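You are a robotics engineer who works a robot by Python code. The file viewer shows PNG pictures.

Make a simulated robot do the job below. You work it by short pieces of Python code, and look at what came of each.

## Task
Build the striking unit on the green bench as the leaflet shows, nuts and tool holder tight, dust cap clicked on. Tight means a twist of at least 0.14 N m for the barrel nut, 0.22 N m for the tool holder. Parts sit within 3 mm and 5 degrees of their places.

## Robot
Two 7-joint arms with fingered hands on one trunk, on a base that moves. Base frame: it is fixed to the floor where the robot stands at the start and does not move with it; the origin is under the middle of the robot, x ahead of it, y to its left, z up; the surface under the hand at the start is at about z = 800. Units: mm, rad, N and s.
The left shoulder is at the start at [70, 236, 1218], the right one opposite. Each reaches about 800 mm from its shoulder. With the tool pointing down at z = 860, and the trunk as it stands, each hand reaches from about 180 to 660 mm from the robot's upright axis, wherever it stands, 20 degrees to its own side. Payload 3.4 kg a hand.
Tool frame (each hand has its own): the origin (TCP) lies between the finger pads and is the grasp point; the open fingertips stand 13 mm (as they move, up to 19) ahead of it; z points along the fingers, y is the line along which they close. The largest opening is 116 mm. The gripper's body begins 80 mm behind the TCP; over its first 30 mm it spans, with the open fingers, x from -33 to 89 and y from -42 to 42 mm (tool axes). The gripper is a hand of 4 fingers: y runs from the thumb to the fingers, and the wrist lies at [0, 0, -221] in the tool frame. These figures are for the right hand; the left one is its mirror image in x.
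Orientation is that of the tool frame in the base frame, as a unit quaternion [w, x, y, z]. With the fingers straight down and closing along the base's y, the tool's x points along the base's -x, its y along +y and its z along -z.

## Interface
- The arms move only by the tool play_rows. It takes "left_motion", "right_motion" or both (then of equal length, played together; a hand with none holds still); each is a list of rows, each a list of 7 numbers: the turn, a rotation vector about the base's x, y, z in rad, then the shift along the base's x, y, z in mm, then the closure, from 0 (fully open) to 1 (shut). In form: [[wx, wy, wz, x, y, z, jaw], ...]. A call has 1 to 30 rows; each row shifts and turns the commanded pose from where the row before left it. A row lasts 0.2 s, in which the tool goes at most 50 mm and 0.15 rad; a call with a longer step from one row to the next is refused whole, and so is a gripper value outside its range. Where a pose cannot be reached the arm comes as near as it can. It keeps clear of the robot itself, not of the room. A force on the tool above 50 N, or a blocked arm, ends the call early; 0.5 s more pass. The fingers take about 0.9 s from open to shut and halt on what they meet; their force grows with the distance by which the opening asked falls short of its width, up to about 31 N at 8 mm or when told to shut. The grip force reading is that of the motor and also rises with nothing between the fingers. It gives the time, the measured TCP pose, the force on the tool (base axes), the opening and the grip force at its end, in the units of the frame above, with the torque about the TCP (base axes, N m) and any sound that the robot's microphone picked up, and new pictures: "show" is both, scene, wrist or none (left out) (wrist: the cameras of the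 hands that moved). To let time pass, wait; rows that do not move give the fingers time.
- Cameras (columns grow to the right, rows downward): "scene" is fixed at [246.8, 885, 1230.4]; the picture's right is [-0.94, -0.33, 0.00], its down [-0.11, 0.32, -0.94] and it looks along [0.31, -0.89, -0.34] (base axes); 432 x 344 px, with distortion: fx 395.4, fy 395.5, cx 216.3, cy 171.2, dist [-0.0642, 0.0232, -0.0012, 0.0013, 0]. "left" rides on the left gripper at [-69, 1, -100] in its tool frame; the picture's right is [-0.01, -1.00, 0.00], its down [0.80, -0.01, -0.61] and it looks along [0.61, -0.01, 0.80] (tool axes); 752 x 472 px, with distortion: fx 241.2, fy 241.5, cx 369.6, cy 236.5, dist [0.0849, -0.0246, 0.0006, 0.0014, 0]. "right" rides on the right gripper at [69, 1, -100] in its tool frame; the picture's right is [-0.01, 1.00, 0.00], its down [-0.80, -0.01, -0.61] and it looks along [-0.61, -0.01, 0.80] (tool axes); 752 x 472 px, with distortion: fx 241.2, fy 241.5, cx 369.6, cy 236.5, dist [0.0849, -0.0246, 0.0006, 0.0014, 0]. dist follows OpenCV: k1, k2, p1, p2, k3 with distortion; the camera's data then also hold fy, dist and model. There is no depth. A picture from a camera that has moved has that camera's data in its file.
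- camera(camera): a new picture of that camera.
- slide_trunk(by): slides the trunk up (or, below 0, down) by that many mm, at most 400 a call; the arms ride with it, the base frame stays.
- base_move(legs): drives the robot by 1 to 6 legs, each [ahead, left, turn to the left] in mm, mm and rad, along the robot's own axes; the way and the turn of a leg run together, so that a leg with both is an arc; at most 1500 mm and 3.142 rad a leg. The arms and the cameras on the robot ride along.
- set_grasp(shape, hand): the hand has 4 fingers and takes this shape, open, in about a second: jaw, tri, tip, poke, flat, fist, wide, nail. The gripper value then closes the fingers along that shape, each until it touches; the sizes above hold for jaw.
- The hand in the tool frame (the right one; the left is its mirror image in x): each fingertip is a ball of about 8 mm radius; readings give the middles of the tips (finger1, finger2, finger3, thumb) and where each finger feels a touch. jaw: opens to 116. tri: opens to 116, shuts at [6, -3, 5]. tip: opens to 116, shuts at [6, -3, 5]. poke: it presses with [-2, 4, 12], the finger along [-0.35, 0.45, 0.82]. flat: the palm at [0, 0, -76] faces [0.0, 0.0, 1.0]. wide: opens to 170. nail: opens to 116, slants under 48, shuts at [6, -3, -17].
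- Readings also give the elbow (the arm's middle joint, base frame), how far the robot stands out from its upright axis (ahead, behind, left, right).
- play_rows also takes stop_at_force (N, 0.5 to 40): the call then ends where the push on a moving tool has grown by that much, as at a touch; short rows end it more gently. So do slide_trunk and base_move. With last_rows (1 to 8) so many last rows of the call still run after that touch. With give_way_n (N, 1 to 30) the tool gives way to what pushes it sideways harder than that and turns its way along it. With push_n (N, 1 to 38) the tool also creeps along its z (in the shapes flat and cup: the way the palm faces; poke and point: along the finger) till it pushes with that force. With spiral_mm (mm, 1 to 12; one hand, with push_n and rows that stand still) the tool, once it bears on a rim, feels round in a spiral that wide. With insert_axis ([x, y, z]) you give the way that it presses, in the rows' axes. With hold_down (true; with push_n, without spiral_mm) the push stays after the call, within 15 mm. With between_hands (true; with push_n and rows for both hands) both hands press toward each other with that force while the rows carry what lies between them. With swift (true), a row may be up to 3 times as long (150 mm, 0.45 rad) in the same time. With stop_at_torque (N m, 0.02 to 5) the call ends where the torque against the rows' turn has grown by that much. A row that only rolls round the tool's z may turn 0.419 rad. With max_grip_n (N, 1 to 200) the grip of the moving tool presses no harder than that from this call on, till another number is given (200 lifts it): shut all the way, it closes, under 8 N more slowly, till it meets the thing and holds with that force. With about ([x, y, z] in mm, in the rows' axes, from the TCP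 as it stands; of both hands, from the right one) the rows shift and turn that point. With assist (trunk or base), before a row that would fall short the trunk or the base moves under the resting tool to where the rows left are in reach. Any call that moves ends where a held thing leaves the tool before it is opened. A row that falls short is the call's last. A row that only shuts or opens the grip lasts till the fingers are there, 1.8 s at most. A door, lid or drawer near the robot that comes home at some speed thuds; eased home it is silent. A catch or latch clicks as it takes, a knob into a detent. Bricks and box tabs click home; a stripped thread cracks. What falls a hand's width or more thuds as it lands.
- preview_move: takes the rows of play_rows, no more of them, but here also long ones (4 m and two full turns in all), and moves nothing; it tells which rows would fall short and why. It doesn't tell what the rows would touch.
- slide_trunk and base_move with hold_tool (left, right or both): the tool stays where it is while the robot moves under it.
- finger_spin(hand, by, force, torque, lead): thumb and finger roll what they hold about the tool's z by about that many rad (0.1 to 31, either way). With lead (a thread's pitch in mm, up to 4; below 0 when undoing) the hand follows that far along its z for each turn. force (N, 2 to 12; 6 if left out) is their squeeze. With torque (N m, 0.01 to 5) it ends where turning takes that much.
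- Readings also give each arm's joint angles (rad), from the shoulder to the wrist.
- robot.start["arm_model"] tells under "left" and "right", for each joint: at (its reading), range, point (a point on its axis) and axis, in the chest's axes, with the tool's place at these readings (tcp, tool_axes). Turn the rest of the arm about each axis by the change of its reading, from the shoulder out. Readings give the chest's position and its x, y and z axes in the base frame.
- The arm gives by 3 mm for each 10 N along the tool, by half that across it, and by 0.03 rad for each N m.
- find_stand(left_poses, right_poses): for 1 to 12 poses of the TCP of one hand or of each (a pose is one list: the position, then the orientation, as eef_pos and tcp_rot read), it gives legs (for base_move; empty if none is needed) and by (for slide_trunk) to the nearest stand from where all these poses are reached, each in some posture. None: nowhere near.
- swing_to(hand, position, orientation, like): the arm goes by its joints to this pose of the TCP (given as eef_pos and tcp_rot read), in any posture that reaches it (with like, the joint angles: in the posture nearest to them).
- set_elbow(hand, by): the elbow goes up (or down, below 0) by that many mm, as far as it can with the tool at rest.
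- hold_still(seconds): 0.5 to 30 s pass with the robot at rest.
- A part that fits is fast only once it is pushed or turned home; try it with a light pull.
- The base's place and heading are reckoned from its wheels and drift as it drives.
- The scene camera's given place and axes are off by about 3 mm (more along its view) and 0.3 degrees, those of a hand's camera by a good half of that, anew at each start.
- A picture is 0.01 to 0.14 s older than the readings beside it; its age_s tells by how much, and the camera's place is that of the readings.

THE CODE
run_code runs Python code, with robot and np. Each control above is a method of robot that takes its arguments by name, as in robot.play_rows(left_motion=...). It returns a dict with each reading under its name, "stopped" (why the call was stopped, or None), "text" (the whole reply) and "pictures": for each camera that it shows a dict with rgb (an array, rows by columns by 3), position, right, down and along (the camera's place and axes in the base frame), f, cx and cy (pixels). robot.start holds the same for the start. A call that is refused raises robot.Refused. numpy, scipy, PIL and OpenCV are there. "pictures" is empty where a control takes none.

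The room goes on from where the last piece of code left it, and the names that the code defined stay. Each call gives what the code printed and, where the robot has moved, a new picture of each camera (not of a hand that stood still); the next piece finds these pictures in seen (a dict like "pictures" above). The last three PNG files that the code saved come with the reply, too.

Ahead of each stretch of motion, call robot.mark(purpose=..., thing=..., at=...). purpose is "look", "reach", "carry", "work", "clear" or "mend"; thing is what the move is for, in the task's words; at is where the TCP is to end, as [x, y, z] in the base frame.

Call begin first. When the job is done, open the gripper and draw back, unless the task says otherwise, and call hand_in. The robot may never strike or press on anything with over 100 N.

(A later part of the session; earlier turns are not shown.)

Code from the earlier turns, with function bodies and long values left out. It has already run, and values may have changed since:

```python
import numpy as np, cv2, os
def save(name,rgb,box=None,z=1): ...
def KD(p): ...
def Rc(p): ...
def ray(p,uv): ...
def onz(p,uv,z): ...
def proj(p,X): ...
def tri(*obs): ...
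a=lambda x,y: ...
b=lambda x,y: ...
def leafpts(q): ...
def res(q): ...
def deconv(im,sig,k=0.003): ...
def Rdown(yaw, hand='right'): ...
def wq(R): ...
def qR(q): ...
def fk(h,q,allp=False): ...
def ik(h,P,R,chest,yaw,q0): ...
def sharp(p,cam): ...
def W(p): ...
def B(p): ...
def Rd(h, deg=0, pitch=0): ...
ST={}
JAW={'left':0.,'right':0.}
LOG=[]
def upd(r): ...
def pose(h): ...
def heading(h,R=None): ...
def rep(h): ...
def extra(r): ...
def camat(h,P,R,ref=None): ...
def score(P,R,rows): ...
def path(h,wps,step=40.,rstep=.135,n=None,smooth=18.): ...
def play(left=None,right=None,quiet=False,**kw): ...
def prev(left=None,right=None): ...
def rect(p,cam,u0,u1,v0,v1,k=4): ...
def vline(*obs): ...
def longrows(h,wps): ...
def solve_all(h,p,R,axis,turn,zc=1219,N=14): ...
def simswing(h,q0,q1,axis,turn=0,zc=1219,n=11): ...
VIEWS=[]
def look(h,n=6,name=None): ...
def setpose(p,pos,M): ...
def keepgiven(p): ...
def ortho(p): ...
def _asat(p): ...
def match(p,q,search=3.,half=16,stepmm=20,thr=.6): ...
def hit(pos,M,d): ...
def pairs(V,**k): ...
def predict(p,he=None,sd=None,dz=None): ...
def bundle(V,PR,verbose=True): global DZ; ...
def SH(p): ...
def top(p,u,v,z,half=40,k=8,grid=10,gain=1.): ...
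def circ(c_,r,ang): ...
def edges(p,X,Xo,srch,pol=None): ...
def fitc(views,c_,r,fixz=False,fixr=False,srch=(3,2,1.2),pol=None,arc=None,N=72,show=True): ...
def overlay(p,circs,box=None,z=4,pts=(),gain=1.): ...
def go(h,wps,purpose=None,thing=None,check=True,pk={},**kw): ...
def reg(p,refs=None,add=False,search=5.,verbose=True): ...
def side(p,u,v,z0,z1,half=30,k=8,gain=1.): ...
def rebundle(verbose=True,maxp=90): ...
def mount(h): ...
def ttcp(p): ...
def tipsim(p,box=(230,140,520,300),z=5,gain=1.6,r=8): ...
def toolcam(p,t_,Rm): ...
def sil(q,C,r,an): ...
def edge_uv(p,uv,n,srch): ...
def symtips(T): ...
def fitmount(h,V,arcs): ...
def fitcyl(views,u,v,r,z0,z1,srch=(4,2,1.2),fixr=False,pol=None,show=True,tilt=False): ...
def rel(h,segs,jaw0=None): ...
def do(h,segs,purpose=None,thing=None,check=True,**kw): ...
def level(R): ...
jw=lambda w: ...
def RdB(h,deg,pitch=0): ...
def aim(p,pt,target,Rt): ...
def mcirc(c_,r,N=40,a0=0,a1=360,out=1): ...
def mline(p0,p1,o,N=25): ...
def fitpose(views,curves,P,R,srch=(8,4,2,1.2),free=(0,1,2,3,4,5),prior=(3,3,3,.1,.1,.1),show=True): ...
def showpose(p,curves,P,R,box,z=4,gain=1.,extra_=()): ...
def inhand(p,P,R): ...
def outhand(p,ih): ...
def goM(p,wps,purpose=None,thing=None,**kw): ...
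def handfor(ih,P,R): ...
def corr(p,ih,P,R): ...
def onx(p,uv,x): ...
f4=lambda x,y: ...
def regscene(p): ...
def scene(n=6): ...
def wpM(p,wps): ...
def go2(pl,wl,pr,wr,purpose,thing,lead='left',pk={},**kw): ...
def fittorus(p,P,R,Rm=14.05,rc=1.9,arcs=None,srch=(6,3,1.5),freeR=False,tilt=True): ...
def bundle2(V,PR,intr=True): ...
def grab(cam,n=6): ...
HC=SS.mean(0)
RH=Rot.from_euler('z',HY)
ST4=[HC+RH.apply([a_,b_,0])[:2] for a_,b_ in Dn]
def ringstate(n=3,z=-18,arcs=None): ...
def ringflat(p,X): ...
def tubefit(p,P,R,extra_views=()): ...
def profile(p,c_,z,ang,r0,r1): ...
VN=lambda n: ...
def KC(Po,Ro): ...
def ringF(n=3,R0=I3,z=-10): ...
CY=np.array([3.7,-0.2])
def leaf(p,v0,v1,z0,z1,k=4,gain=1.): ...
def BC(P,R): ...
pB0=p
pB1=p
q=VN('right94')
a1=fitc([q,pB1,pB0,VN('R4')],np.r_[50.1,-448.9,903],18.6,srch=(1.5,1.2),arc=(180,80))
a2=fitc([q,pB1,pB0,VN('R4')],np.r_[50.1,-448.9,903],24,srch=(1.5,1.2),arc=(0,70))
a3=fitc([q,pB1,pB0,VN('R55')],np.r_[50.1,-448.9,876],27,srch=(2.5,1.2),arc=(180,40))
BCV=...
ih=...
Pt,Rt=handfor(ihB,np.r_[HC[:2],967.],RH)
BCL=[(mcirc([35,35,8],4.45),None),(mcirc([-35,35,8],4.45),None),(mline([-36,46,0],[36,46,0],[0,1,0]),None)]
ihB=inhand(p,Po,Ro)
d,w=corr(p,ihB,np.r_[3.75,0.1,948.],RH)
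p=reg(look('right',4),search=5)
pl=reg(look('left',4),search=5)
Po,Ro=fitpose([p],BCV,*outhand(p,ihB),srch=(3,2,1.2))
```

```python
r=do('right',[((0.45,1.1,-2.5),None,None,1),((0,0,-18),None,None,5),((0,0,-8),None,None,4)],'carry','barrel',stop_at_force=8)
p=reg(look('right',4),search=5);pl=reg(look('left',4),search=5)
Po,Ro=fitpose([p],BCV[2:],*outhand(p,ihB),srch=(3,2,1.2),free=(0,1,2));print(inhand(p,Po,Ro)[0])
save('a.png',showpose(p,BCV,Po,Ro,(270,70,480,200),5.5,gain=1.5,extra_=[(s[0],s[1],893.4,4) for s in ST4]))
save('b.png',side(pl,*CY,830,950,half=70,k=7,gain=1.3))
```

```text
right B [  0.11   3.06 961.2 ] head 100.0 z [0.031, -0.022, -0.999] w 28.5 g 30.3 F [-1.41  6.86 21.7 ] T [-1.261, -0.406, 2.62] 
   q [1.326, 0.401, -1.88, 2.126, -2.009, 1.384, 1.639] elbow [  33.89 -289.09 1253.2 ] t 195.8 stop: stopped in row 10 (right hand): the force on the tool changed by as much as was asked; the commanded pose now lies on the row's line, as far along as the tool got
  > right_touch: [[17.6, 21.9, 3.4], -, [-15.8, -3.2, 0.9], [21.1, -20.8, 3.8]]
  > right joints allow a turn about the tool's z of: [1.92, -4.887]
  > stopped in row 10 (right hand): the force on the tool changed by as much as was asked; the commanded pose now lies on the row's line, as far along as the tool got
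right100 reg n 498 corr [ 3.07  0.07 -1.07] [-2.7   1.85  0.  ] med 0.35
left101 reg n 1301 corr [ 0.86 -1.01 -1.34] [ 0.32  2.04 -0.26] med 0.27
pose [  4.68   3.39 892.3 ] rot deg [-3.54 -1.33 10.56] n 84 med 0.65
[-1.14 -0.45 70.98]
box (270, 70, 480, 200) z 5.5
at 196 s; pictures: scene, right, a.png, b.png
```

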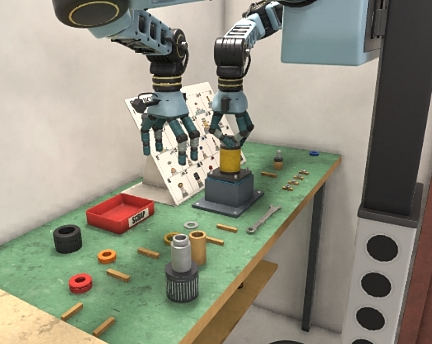

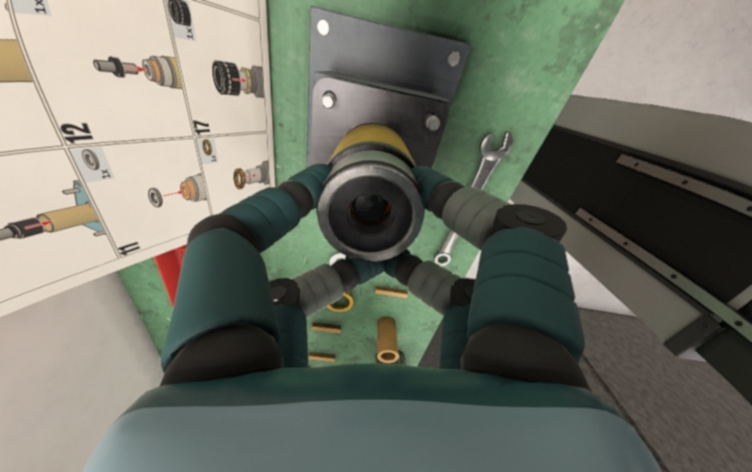

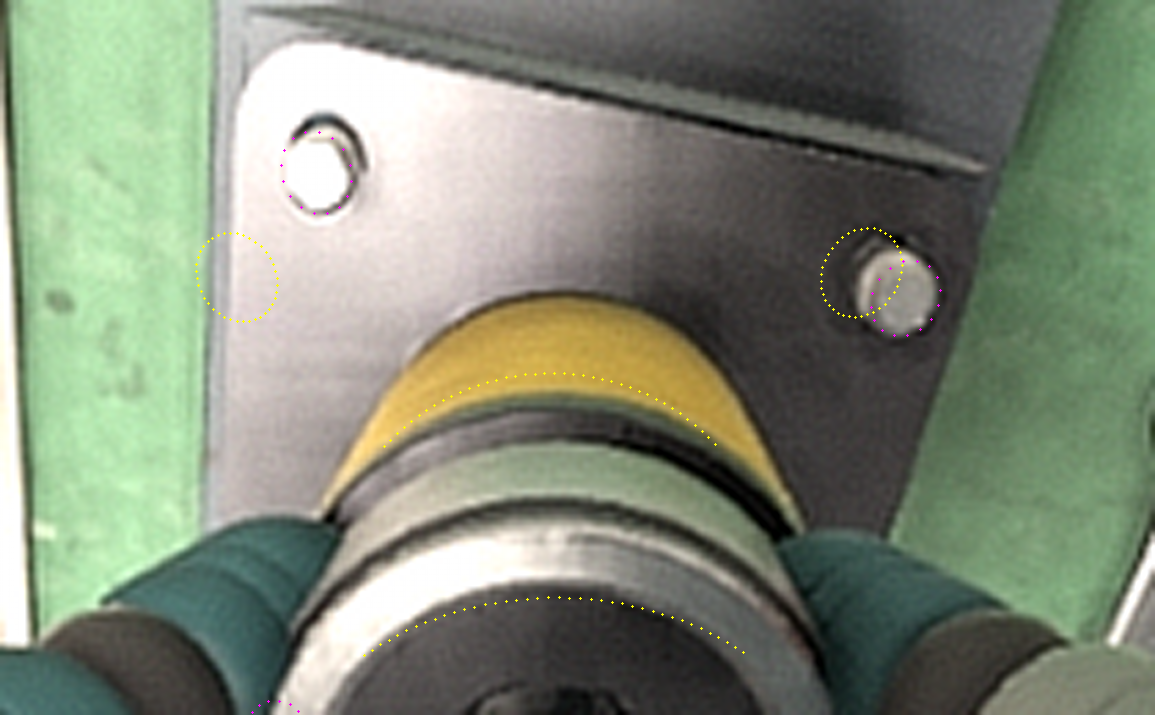

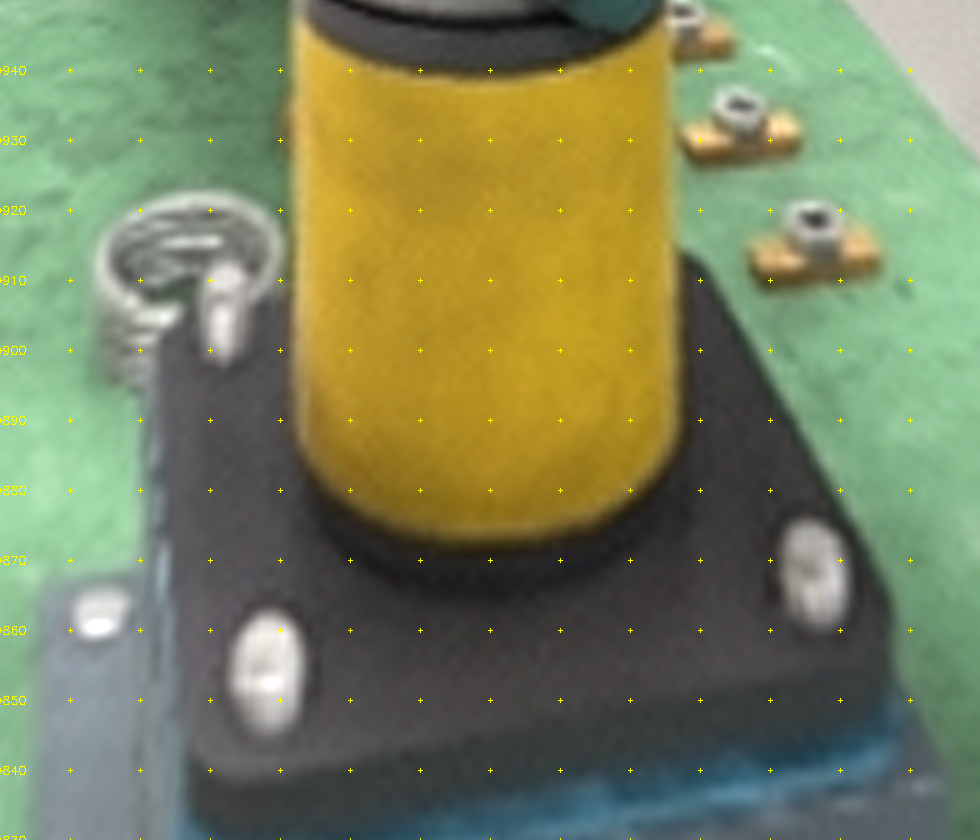

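```python
print(LOG[-1]);P,R=ttcp(p);print(P,R.as_euler('xyz',degrees=True))
for t in ST['right_fingertips']: X=P+R.apply(t);print(X,'r',np.hypot(*(X[:2]-HC[:2])))
for t in ST['right_touch']:
    if t: X=P+R.apply(t);print('touch',X,'r',np.hypot(*(X[:2]-HC[:2])))
save('a.png',overlay(p,[(*HC[:2],976,23),(*HC[:2],883,4)],(250,90,500,330),4.5,gain=1.7))
s=scene();save('b.png',s['rgb'],(190,70,290,220),7)
save('c.png',side(pl,*CY,880,990,half=70,k=7,gain=1.3))
```

```text
clock: 195.8
left_eef_pos: [613.6, 151.3, 982.5]
left_tcp_rot: [0.0, -0.579, 0.815, -0.001]
left_wrist_force: [-1.0, 0.6, -0.4]
left_wrist_torque: [-0.01, -0.03, 0.01]
left_width: 89.3
left_grasp_force: 0.1
left_shape: jaw
left_fingertips: [[-19.1, 52.3, 4.9], [19.2, 53.3, 4.4], [18.6, -52.4, 4.7], [-18.9, -53.3, 5.7]]
left_joint angles: [1.419, 0.941, -1.874, 2.251, -1.92, 1.304, 1.197]
left_elbow: [575.0, 438.6, 1291.0]
right_eef_pos: [537.6, -31.0, 961.2]
right_tcp_rot: [0.0, 0.712, -0.702, 0.019]
right_wrist_force: [-0.3, 7.0, 21.7]
right_wrist_torque: [-1.31, -0.2, 2.62]
right_width: 28.5
right_grasp_force: 30.3
right_shape: jaw
right_fingertips: [[19.2, 22.6, 2.7], [-18.8, 5.0, -2.8], [-18.2, -5.2, -3.0], [22.6, -21.2, 3.8]]
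right_touch: [[17.6, 21.9, 3.4], -, [-15.8, -3.2, 0.9], [21.1, -20.8, 3.8]]
right_joint angles: [1.326, 0.401, -1.88, 2.126, -2.009, 1.384, 1.639]
right_elbow: [524.4, -324.8, 1253.2]
right joints allow a turn about the tool's z of: [1.92, -4.887]
trunk travel left (down, up): [-835.0, 105.0]
robot x, y, heading: [256.5, 44.2, -0.157]
stands out: [407.0, 263.0, 512.0, 377.0]
chest position: [259.8, 45.2, 1328.2]
chest axes: [[0.9874, -0.1583, 0.0004], [0.1583, 0.9874, -0.003], [0.0, 0.003, 1.0]]
stopped in row 10 (right hand): the force on the tool changed by as much as was asked; the commanded pose now lies on the row's line, as far along as the tool got
[  2.54   5.94 963.21] [-179.05   -3.26  -79.26]
[-16.02 -17.27 961.23] r 26.635931346258477
[ -5.95  23.59 964.85] r 25.001964533082198
[  4.18  24.92 965.25] r 24.369254571600575
[ 27.66 -12.46 961.06] r 27.206391941682348
touch [-15.61 -15.61 960.46] r 25.237327954659488
touch [  2.76  21.99 961.47] r 21.455023148668666
touch [ 26.99 -11.07 960.96] r 25.96396450220005
box (250, 90, 500, 330) z 4.5
at 196 s; pictures: a.png, b.png, c.png
```

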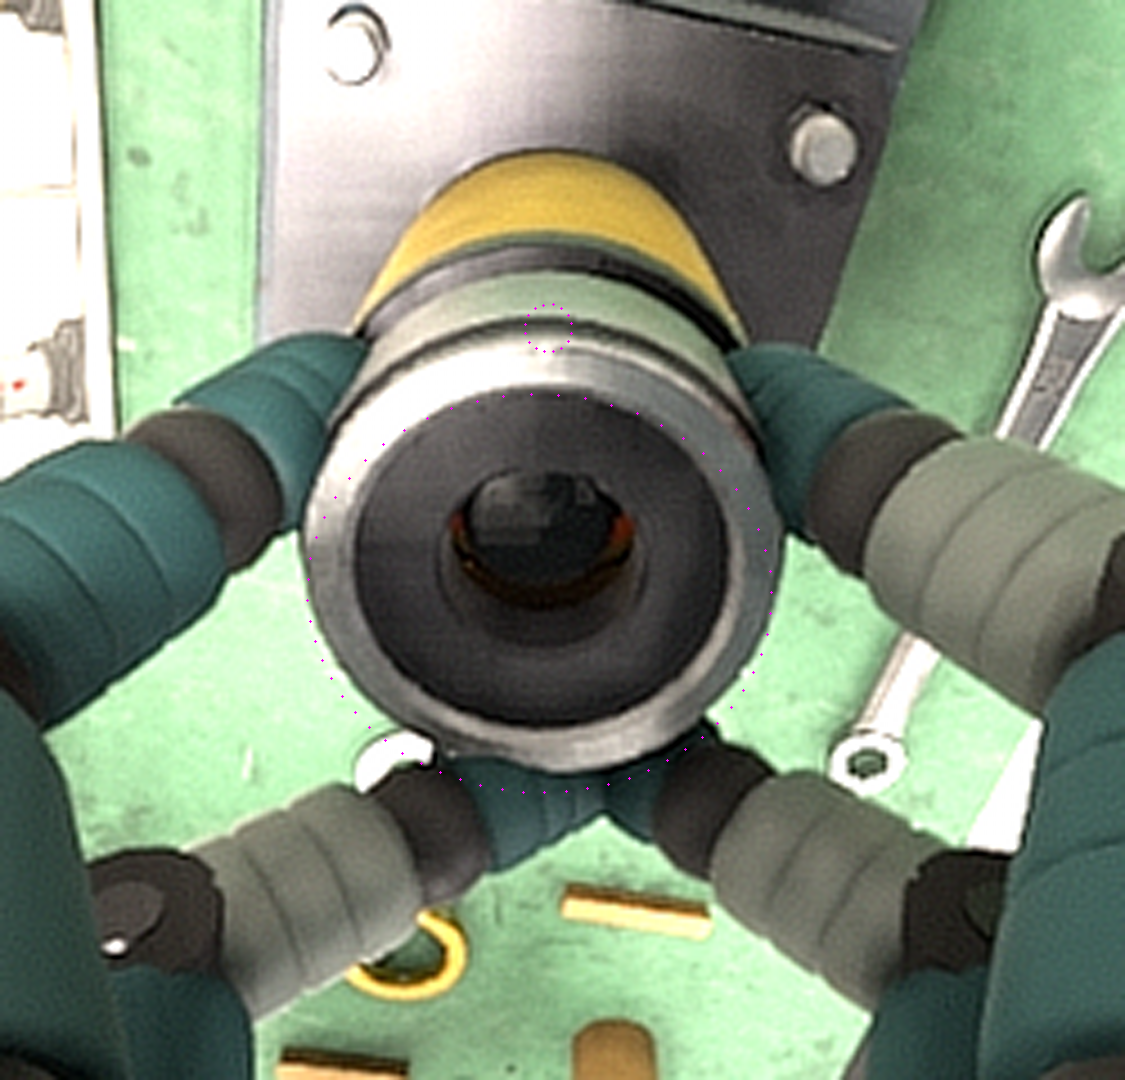

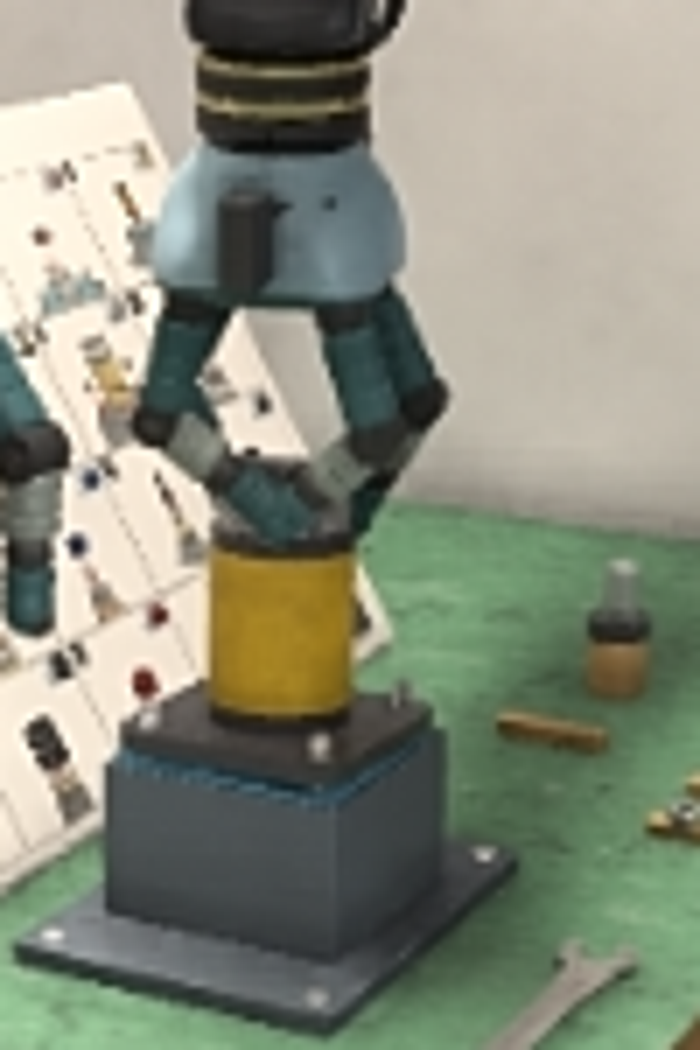

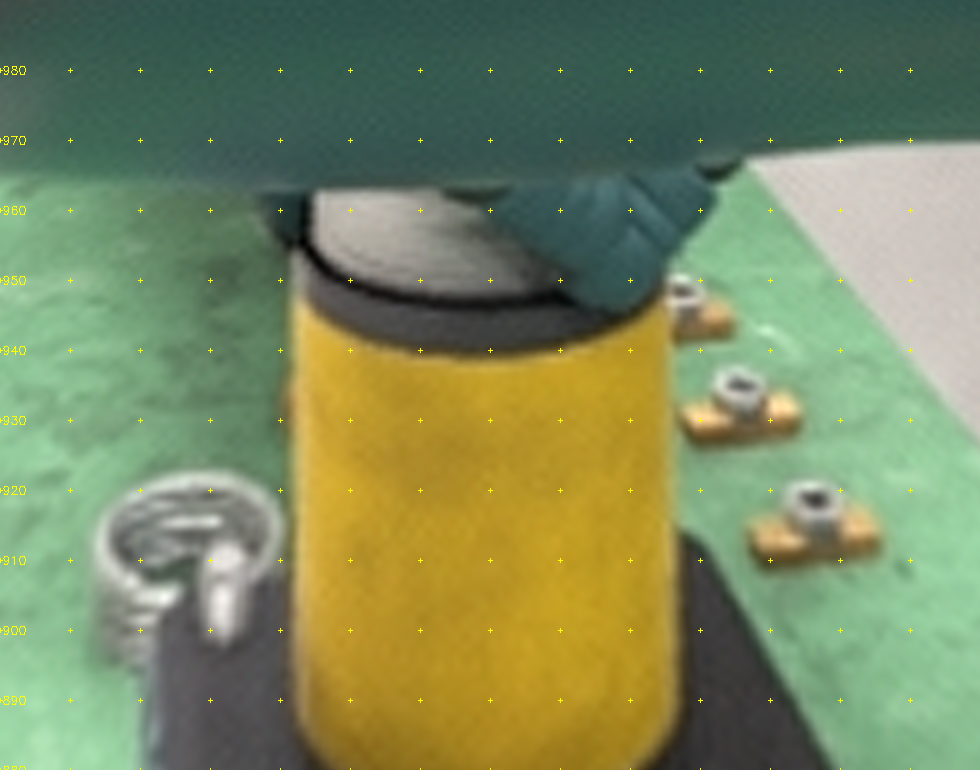

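```python
r=do('right',[((0,0,0),None,jw(76),1),((0,0,0),None,None,2)],'clear','barrel')
p=reg(look('right',6),search=5);pl=reg(look('left',6),search=5);print(ST['right_fingertips'],ttcp(p)[0])
Po,Ro=fitpose([p],BCV[2:],np.r_[HC[:2],875.],RH,srch=(3,2,1.2),free=(0,1,2,3,4))
save('a.png',showpose(p,BCV,Po,Ro,(250,60,500,330),4.2,gain=1.5,extra_=[(s[0],s[1],893.4,4) for s in ST4]))
save('b.png',side(pl,*CY,810,970,half=70,k=7,gain=1.5))
s=scene();save('c.png',s['rgb'],(190,110,290,220),8)
```

```text
right B [  0.02   3.04 963.  ] head 100.8 z [0.026, -0.05, -0.998] w 74.3 g 0.0 F [0.2  0.64 0.  ] T [0.0, 0.0, 0.02] 
   q [1.333, 0.368, -1.873, 2.115, -1.984, 1.421, 1.637] elbow [  39.52 -278.76 1259.3 ] t 199.1 stop: None
  > right joints allow a turn about the tool's z of: [1.92, -4.712]
right102 reg n 719 corr [ 3.07 -0.81 -0.14] [-0.42  0.46 -0.23] med 0.3
left103 reg n 1129 corr [ 0.6  -1.36 -0.74] [1.29 0.28 0.22] med 0.26
[[18.9, 46.3, 4.3], [-19.4, 46.4, 4.6], [-19.2, -45.0, 5.1], [19.3, -46.3, 3.7]] [  2.53   4.98 965.  ]
pose [  4.23  -0.76 874.48] rot deg [-0.29 -0.5  -0.29] n 164 med 0.20
box (250, 60, 500, 330) z 4.2
at 199 s; pictures: scene, right, a.png, b.png, c.png
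```

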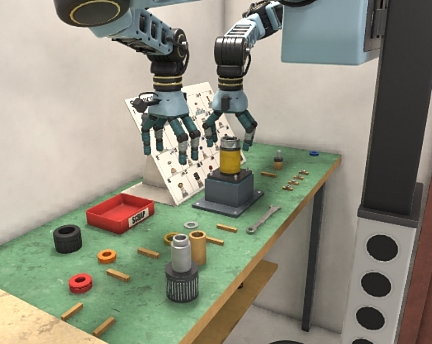

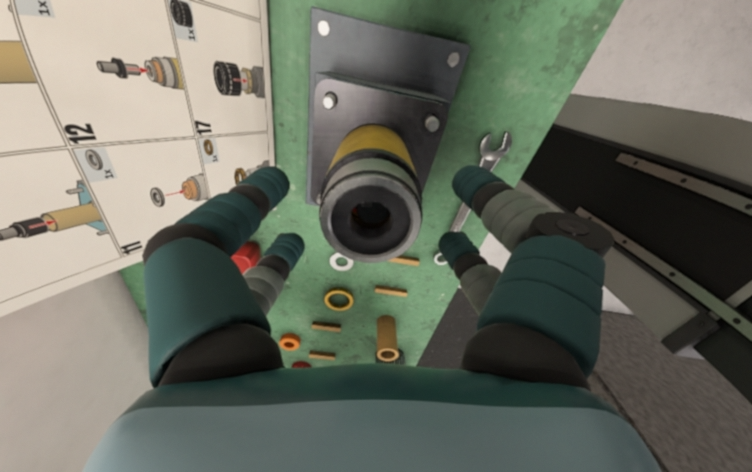

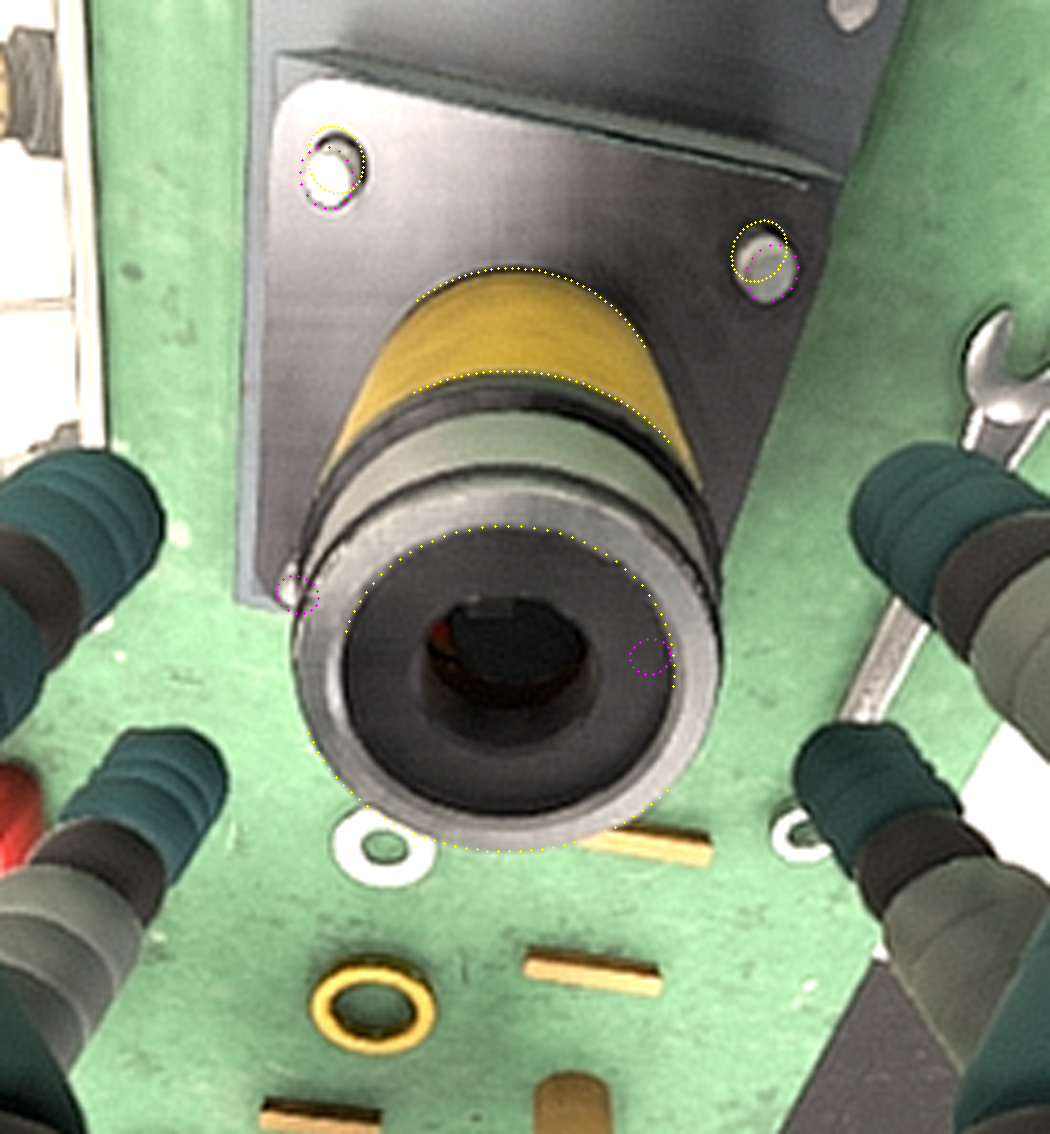

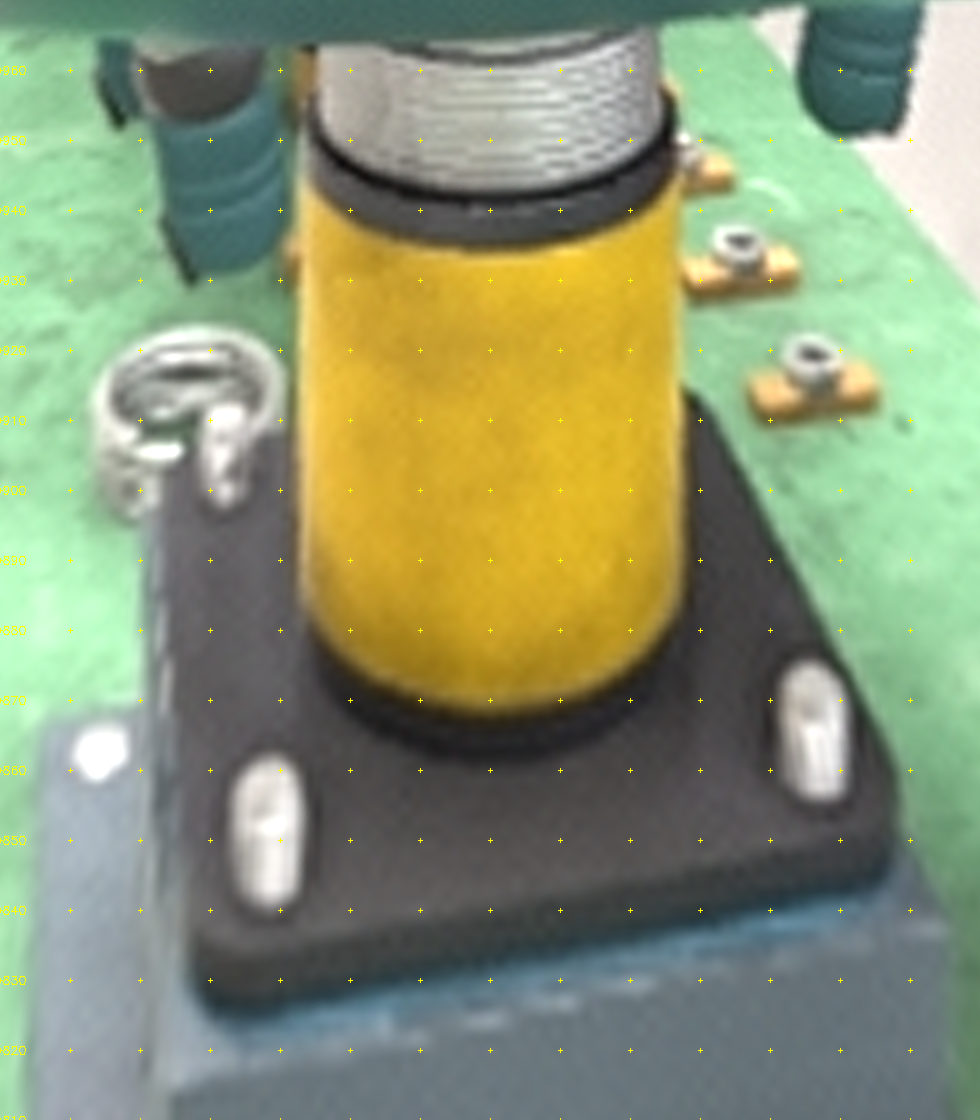

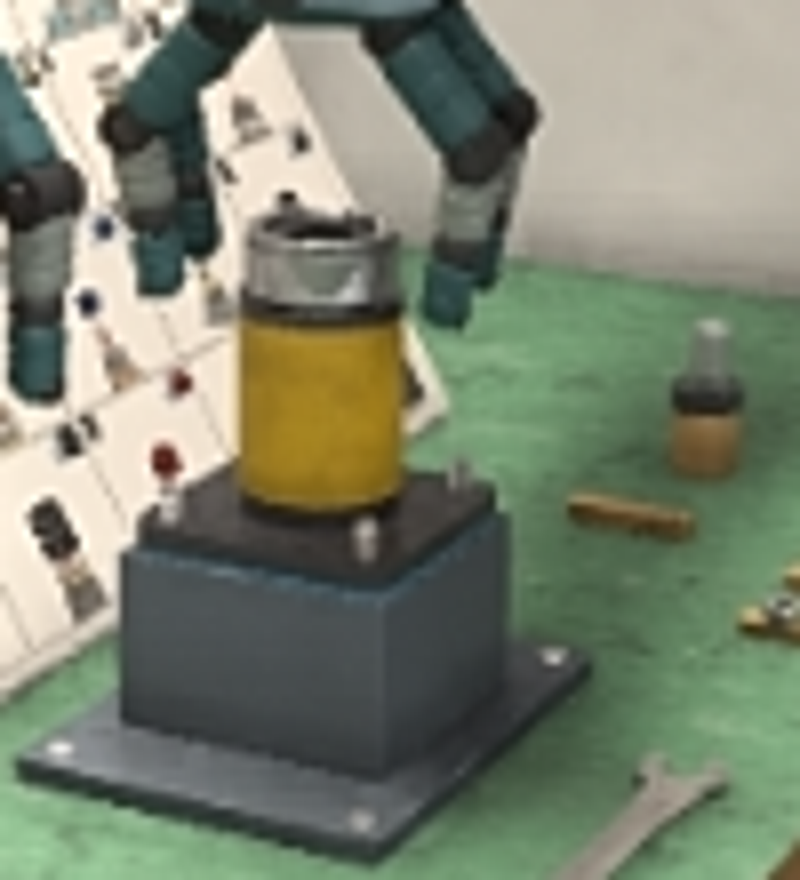

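```python
ims=[]
for v in (VN('right100'),p):
    a_=overlay(v,[],(345,185,400,235),12,gain=3.5)
    b_=overlay(v,[(4.2,-.2,958.5,9),(4.2,-.2,934,14),(4.,0,940,19),(4.,0,972.5,10.3)],(345,185,400,235),12,gain=3.5)
    ims.append(np.hstack([a_,b_]))
save('a.png',np.vstack(ims))
save('b.png',np.hstack([overlay(VN(n),[],(345,235,400,285),12,gain=3.5) for n in('right98','right93')]))
```

```text
box (345, 185, 400, 235) z 12
box (345, 185, 400, 235) z 12
box (345, 185, 400, 235) z 12
box (345, 185, 400, 235) z 12
box (345, 235, 400, 285) z 12
box (345, 235, 400, 285) z 12
at 199 s; pictures: a.png, b.png
```

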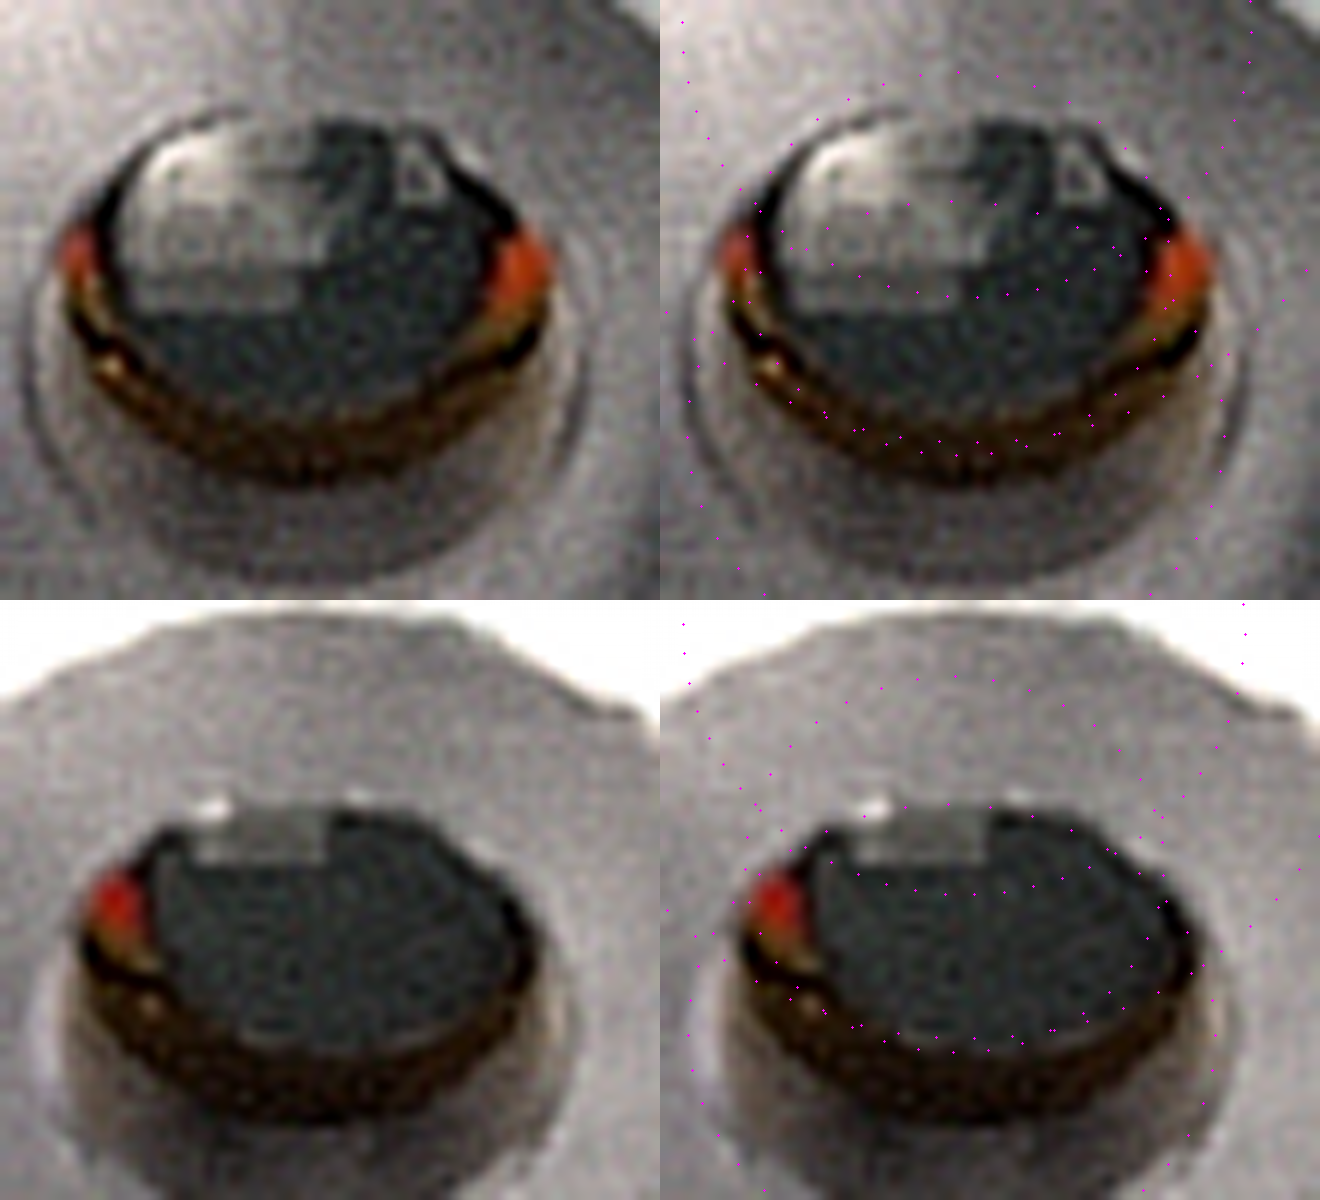

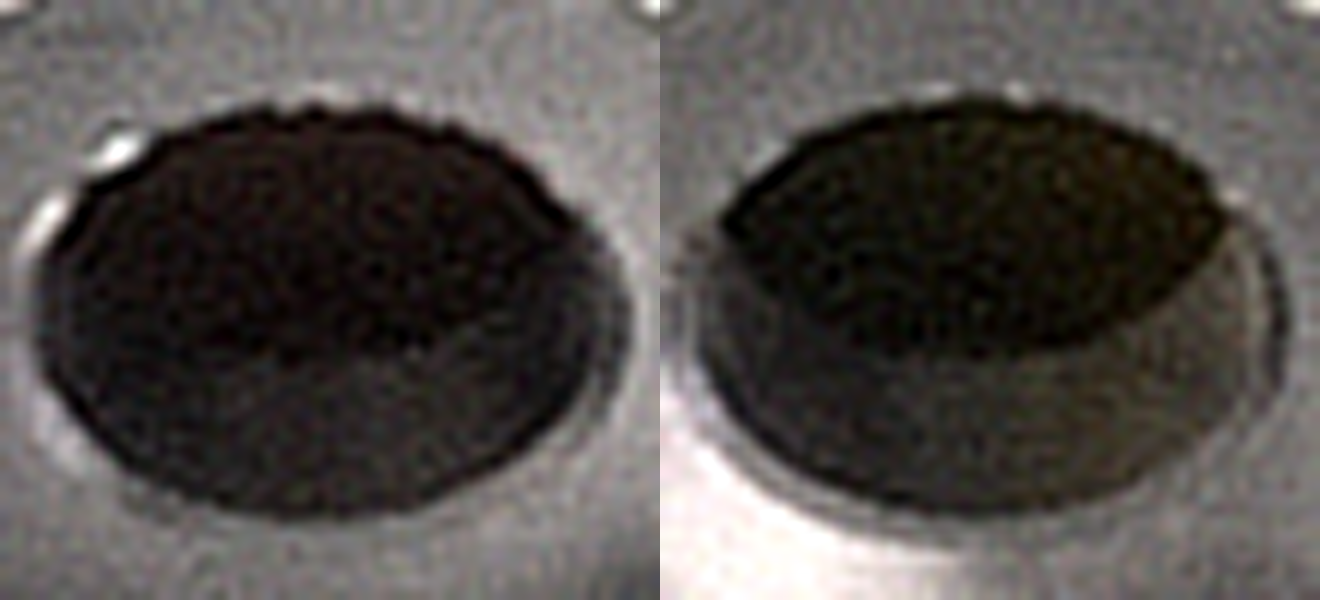

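```python
for v,uvs in((VN('right100'),[(78,240),(78,275),(520,240),(515,300),(480,335)]),(p,[(120,280),(118,300),(120,325),(135,352)])):
    for uv in uvs:
        uv=np.array([345,185])+(np.array(uv)+.5)/12-.5
        print(v['name'],[(z_,round(float(np.hypot(*(B(onz(v,uv,z_))[:2]-[4,0]))),1)) for z_ in(932,934,936,938,940,942,945)])
    print(B(v['position']))
```

```text
right100 [(932, 16.8), (934, 15.9), (936, 15.1), (938, 14.4), (940, 13.6), (942, 12.9), (945, 11.9)]
right100 [(932, 18.3), (934, 17.4), (936, 16.5), (938, 15.7), (940, 14.8), (942, 14.0), (945, 12.9)]
right100 [(932, 15.8), (934, 15.0), (936, 14.3), (938, 13.5), (940, 12.8), (942, 12.1), (945, 11.2)]
right100 [(932, 18.5), (934, 17.5), (936, 16.6), (938, 15.8), (940, 14.9), (942, 14.1), (945, 12.9)]
right100 [(932, 19.3), (934, 18.3), (936, 17.3), (938, 16.3), (940, 15.4), (942, 14.4), (945, 13.1)]
[  12.39  -56.12 1068.54]
right102 [(932, 17.2), (934, 16.3), (936, 15.4), (938, 14.4), (940, 13.5), (942, 12.7), (945, 11.4)]
right102 [(932, 18.3), (934, 17.3), (936, 16.4), (938, 15.4), (940, 14.5), (942, 13.6), (945, 12.3)]
right102 [(932, 19.6), (934, 18.5), (936, 17.5), (938, 16.5), (940, 15.6), (942, 14.6), (945, 13.2)]
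right102 [(932, 20.6), (934, 19.6), (936, 18.5), (938, 17.5), (940, 16.4), (942, 15.4), (945, 13.9)]
[  12.46  -57.49 1070.07]
at 199 s; pictures: none, as the robot has not moved
```

```python
def vis(v,X):
    c=(W(X)-np.array(v['position']))@Rc(v)
    if c[2]<=0 or np.hypot(c[0],c[1])/c[2]>1.7: return False
    u=proj(v,W(X));return 15<u[0]<737 and 15<u[1]<355
NUT0=[(-106.5,-148.3),(-106.7,-198.3),(-106.5,-248),(-106.5,-298)]
rows=[]
for n_ in NUT0:
    c=sorted([(np.linalg.norm(B(v['position'])-np.r_[n_,817]),v['name']) for v in VIEWS if v['hand']=='right' and vis(v,np.r_[n_,817.])]);print([(round(a),b) for a,b in c[:22]])
```

```text
[(99, 'right45'), (99, 'right44'), (106, 'right47'), (112, 'right48'), (112, 'right49'), (121, 'right46'), (135, 'right82'), (149, 'R34'), (150, 'R33'), (153, 'right39'), (153, 'R32'), (153, 'right79'), (154, 'right80'), (156, 'right78'), (156, 'right38'), (156, 'right37'), (156, 'R35'), (158, 'right81'), (166, 'R31'), (170, 'right77'), (361, 'R55'), (455, 'right92')]
[(114, 'R34'), (114, 'R33'), (119, 'R32'), (121, 'right82'), (123, 'right38'), (123, 'right37'), (123, 'R35'), (128, 'right79'), (131, 'right80'), (132, 'right78'), (132, 'R31'), (134, 'right81'), (148, 'right77'), (297, 'right56'), (304, 'right57'), (319, 'R55'), (416, 'right92'), (444, 'right95')]
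[(93, 'R34'), (94, 'R33'), (99, 'R32'), (104, 'right38'), (104, 'right37'), (104, 'R35'), (112, 'R31'), (255, 'right56'), (263, 'right57'), (281, 'R55'), (348, 'right94'), (348, 'right93'), (379, 'right92'), (409, 'right95')]
[(216, 'right56'), (225, 'right57'), (247, 'R55'), (311, 'right94'), (311, 'right93'), (345, 'right92'), (378, 'right95')]
at 199 s; pictures: none, as the robot has not moved
```

```python
sel=[['right44','right47','right79','R34'],['R34','right82','right79','right77'],['R34','right37','R31','right77'],['right56','R55','R21','R4']]
save('a.png',np.vstack([np.hstack([top(VN(n),*NUT0[i],817.5,half=19,k=8,gain=1.3) for n in sel[i]]) for i in range(4)]))
```

```text
at 199 s; pictures: a.png
```

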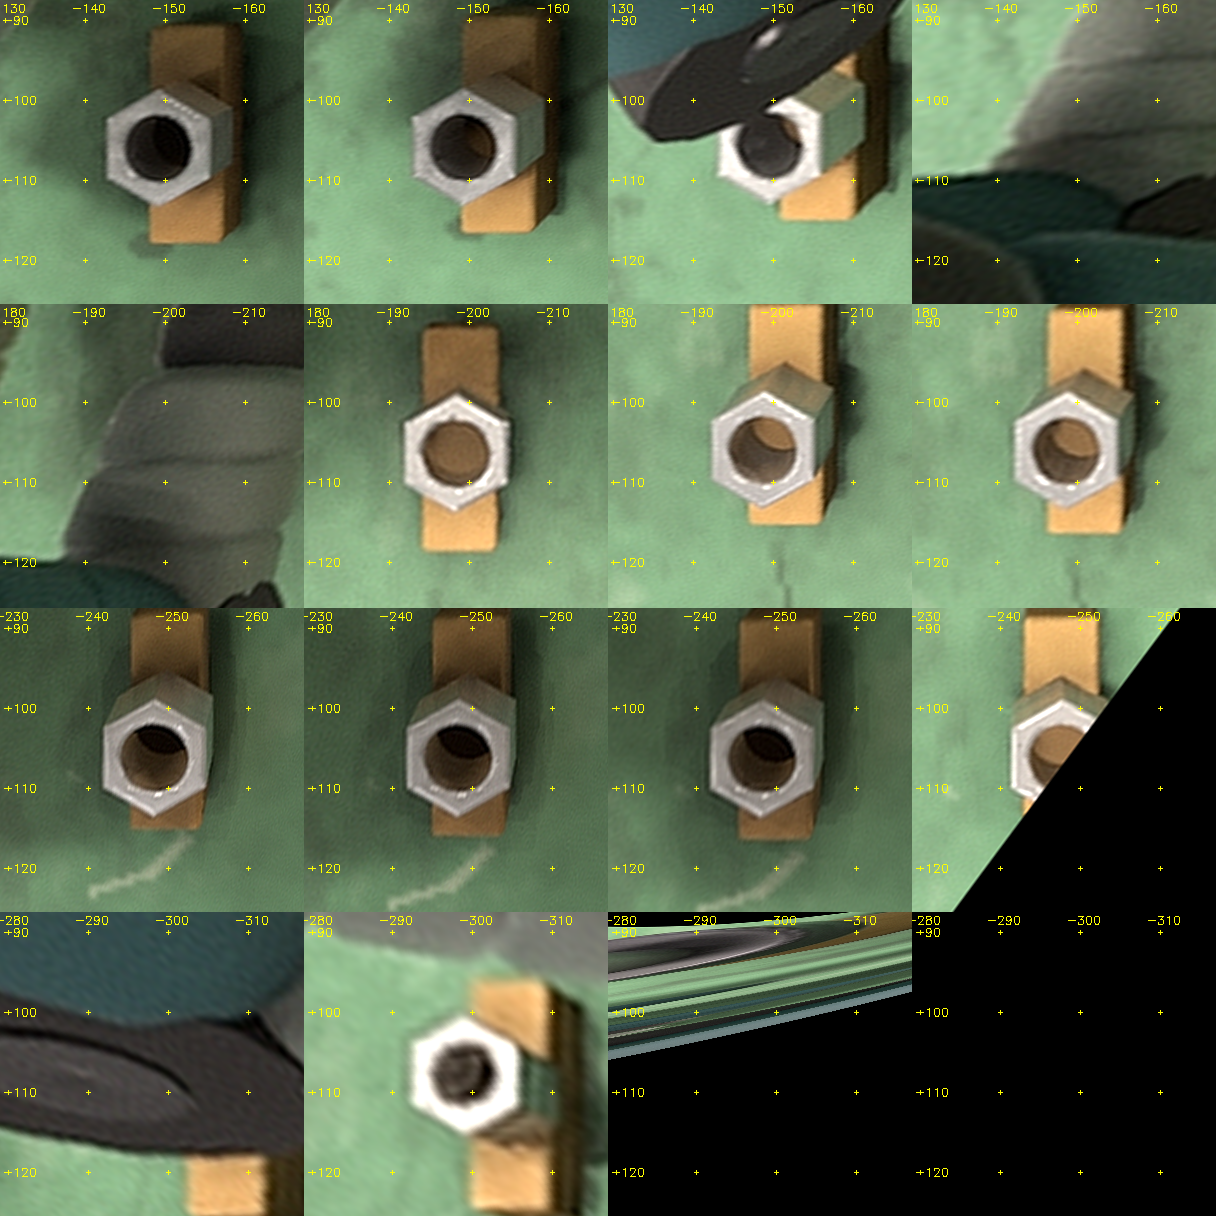

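```python
NUT=[np.array(x) for x in((-105.9,-148.9),(-106.1,-198.4),(-106.2,-248.3),(-106.8,-298.6))]
TP=np.array([19.,0,5.]);Rn=RdB('right',180,0);Pn=np.r_[NUT[0],814.3+32]-Rn.apply(TP);print(Pn)
r=goM(p,[((1,2,1002),RdB('right',104,0)),((-70,-85,990),RdB('right',140,0)),(Pn+[3,4,50],RdB('right',172,0)),(Pn,Rn)],'reach','barrel nut',pk=dict(smooth=18.))
if r:
    r=upd(robot.set_grasp(shape='tip',hand='right'));JAW['right']=0.;rep('right');extra(r);print(ST['right_fingertips'])
    p=reg(look('right',4),search=8);P,R=ttcp(p);print(P+R.apply(TP))
    save('a.png',np.hstack([top(p,*NUT[i],817.3,half=19,k=10,gain=1.3) for i in range(3)]))
```

```text
[-124.9 -148.9  851.3]
NOT PLAYED right hand would fall short: row 6, 7 (row 6: joint 4 at its end (1 is at the shoulder); short by 6.0 mm and 0.035 rad; another posture of the arm reaches the last pose; with assist the robot looks for a place from which the rows are in reach)
right fingertips at the last pose, as now bent (base frame): [[398.0, -214.0, 842.0], [361.0, -207.0, 841.0], [376.0, -118.0, 841.0], [414.0, -123.0, 842.0]]
at 199 s; pictures: scene
```

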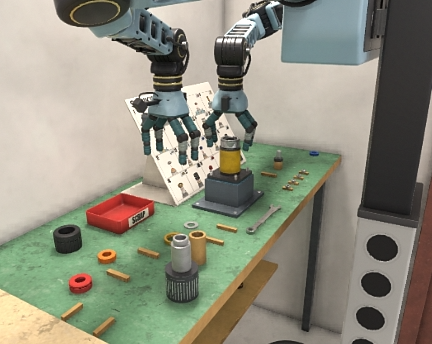

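```python
r=goM(p,[((1,0,1002),RdB('right',104,0)),((-18,-85,988),RdB('right',125,0)),((-62,-130,918),RdB('right',152,0)),(Pn,Rn)],'reach','barrel nut',pk=dict(smooth=18.))
if r:
    r=upd(robot.set_grasp(shape='tip',hand='right'));JAW['right']=0.;rep('right');extra(r);print(ST['right_fingertips'])
    p=reg(look('right',4),search=8);P,R=ttcp(p);print(P+R.apply(TP))
    save('a.png',np.hstack([top(p,*NUT[i],817.3,half=19,k=10,gain=1.3) for i in range(3)]))
```

```text
right B [-126.37 -154.71  844.6 ] head 179.8 z [-0.014, 0.001, -1.0] w 74.4 g 0.0 F [ 0.15  0.33 -1.1 ] T [-0.017, -0.023, -0.01] 
   q [0.951, 0.97, -2.21, 2.328, -2.714, 1.147, 0.194] elbow [ -83.95 -418.82 1214.3 ] t 202.2 stop: None
  > right joints allow a turn about the tool's z of: [3.142, -3.491]
right B [-126.22 -154.99  845.  ] head 179.8 z [-0.014, 0.003, -1.0] w 113.0 g 0.0 F [ 0.41 -0.03  0.1 ] T [0.033, -0.015, -0.01] 
   q [0.953, 0.97, -2.21, 2.33, -2.714, 1.148, 0.195] elbow [ -83.95 -418.82 1214.3 ] t 203.1 stop: None
[[19.3, 66.3, 4.3], [-19.3, 65.1, 4.9], [-18.7, -65.6, 4.0], [17.3, -64.4, 4.7]]
right104 reg n 281 corr [3.42 2.71 0.18] [-1.2  -1.72 -1.21] med 0.36
[-105.34 -153.22  841.4 ]
at 203 s; pictures: scene, right, a.png
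```

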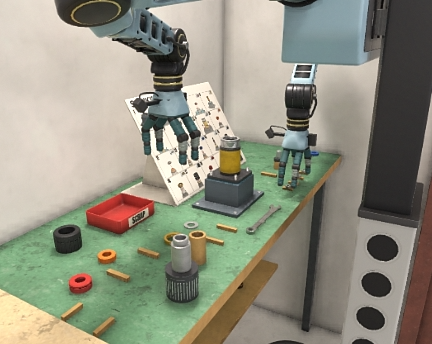

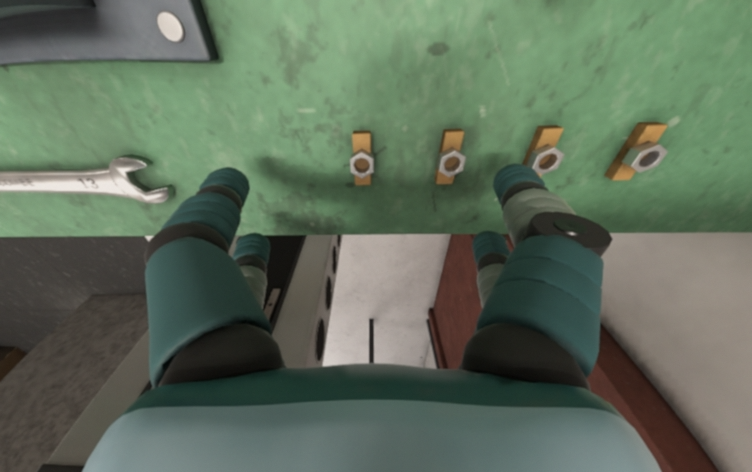

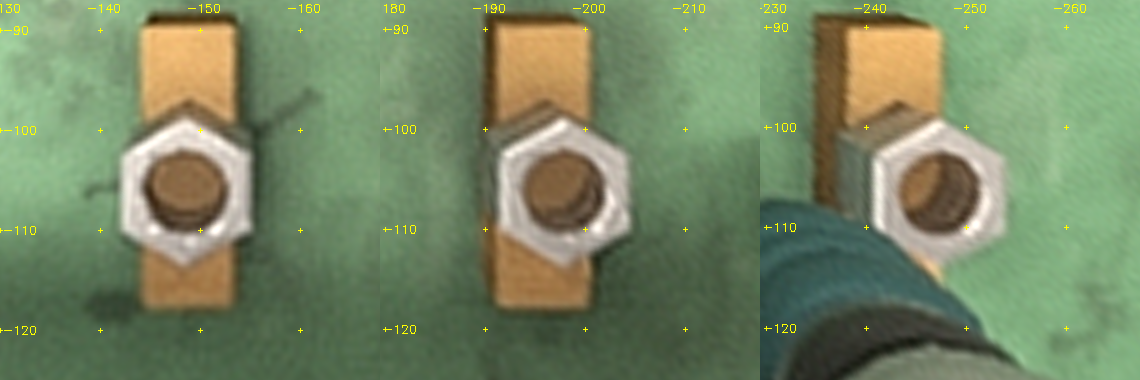

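```python
pN0=p
for i,vs in enumerate([['right44','right47'],['right82','right79','right77'],['R34','right37'],['R55']]):
    x=fitc([p]+[VN(n) for n in vs],np.r_[NUT[i],817.],4.15,srch=(2,1.2),fixz=(i==3))
    if i<3: NUT[i]=x[:2].copy()
    else: x=fitc([p],np.r_[NUT[i],816.8],4.15,srch=(2,1.2),fixz=True);NUT[i]=x[:2].copy()
d,w=aim(p,TP,np.r_[NUT[0],826.],Rn);print(d)
r=do('right',[(d,w,jw(26),4),((0,0,0),None,None,1)],'reach','barrel nut')
p=reg(look('right',4),search=5);P,R=ttcp(p);print(P+R.apply(TP),ST['right_fingertips'])
save('a.png',overlay(p,[(*NUT[0],816.8,4.15)],(260,100,490,290),5,gain=1.4))
```

```text
c [-106.41 -148.48  816.46] dia 8.46 n 216 med 0.09
c [-106.71 -198.17  816.4 ] dia 8.58 n 288 med 0.16
c [-107.05 -248.03  816.37] dia 8.56 n 216 med 0.17
c [-107.55 -298.43  817.  ] dia 7.99 n 112 med 0.15
c [-106.98 -297.29  816.8 ] dia 8.16 n 72 med 0.15
[ -1.14   4.64 -15.68]
right B [-128.09 -150.33  829.6 ] head 179.8 z [0.002, 0.002, -1.0] w 28.7 g 7.3 F [-0.79 -0.74 -0.5 ] T [-0.021, 0.007, 0.01] 
   q [0.908, 0.927, -2.206, 2.279, -2.759, 1.14, 0.229] elbow [ -82.83 -413.78 1204.9 ] t 204.8 stop: None
  > right joints allow a turn about the tool's z of: [3.142, -3.491]
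right105 reg n 186 corr [ 3.68  3.38 -0.66] [-0.04 -0.17 -0.9 ] med 0.36
[-107.23 -148.38  827.18] [[19.5, 23.4, 5.1], [-19.1, 23.9, 5.2], [-19.8, -22.6, 5.5], [17.9, -22.5, 5.0]]
box (260, 100, 490, 290) z 5
at 205 s; pictures: scene, right, a.png
```

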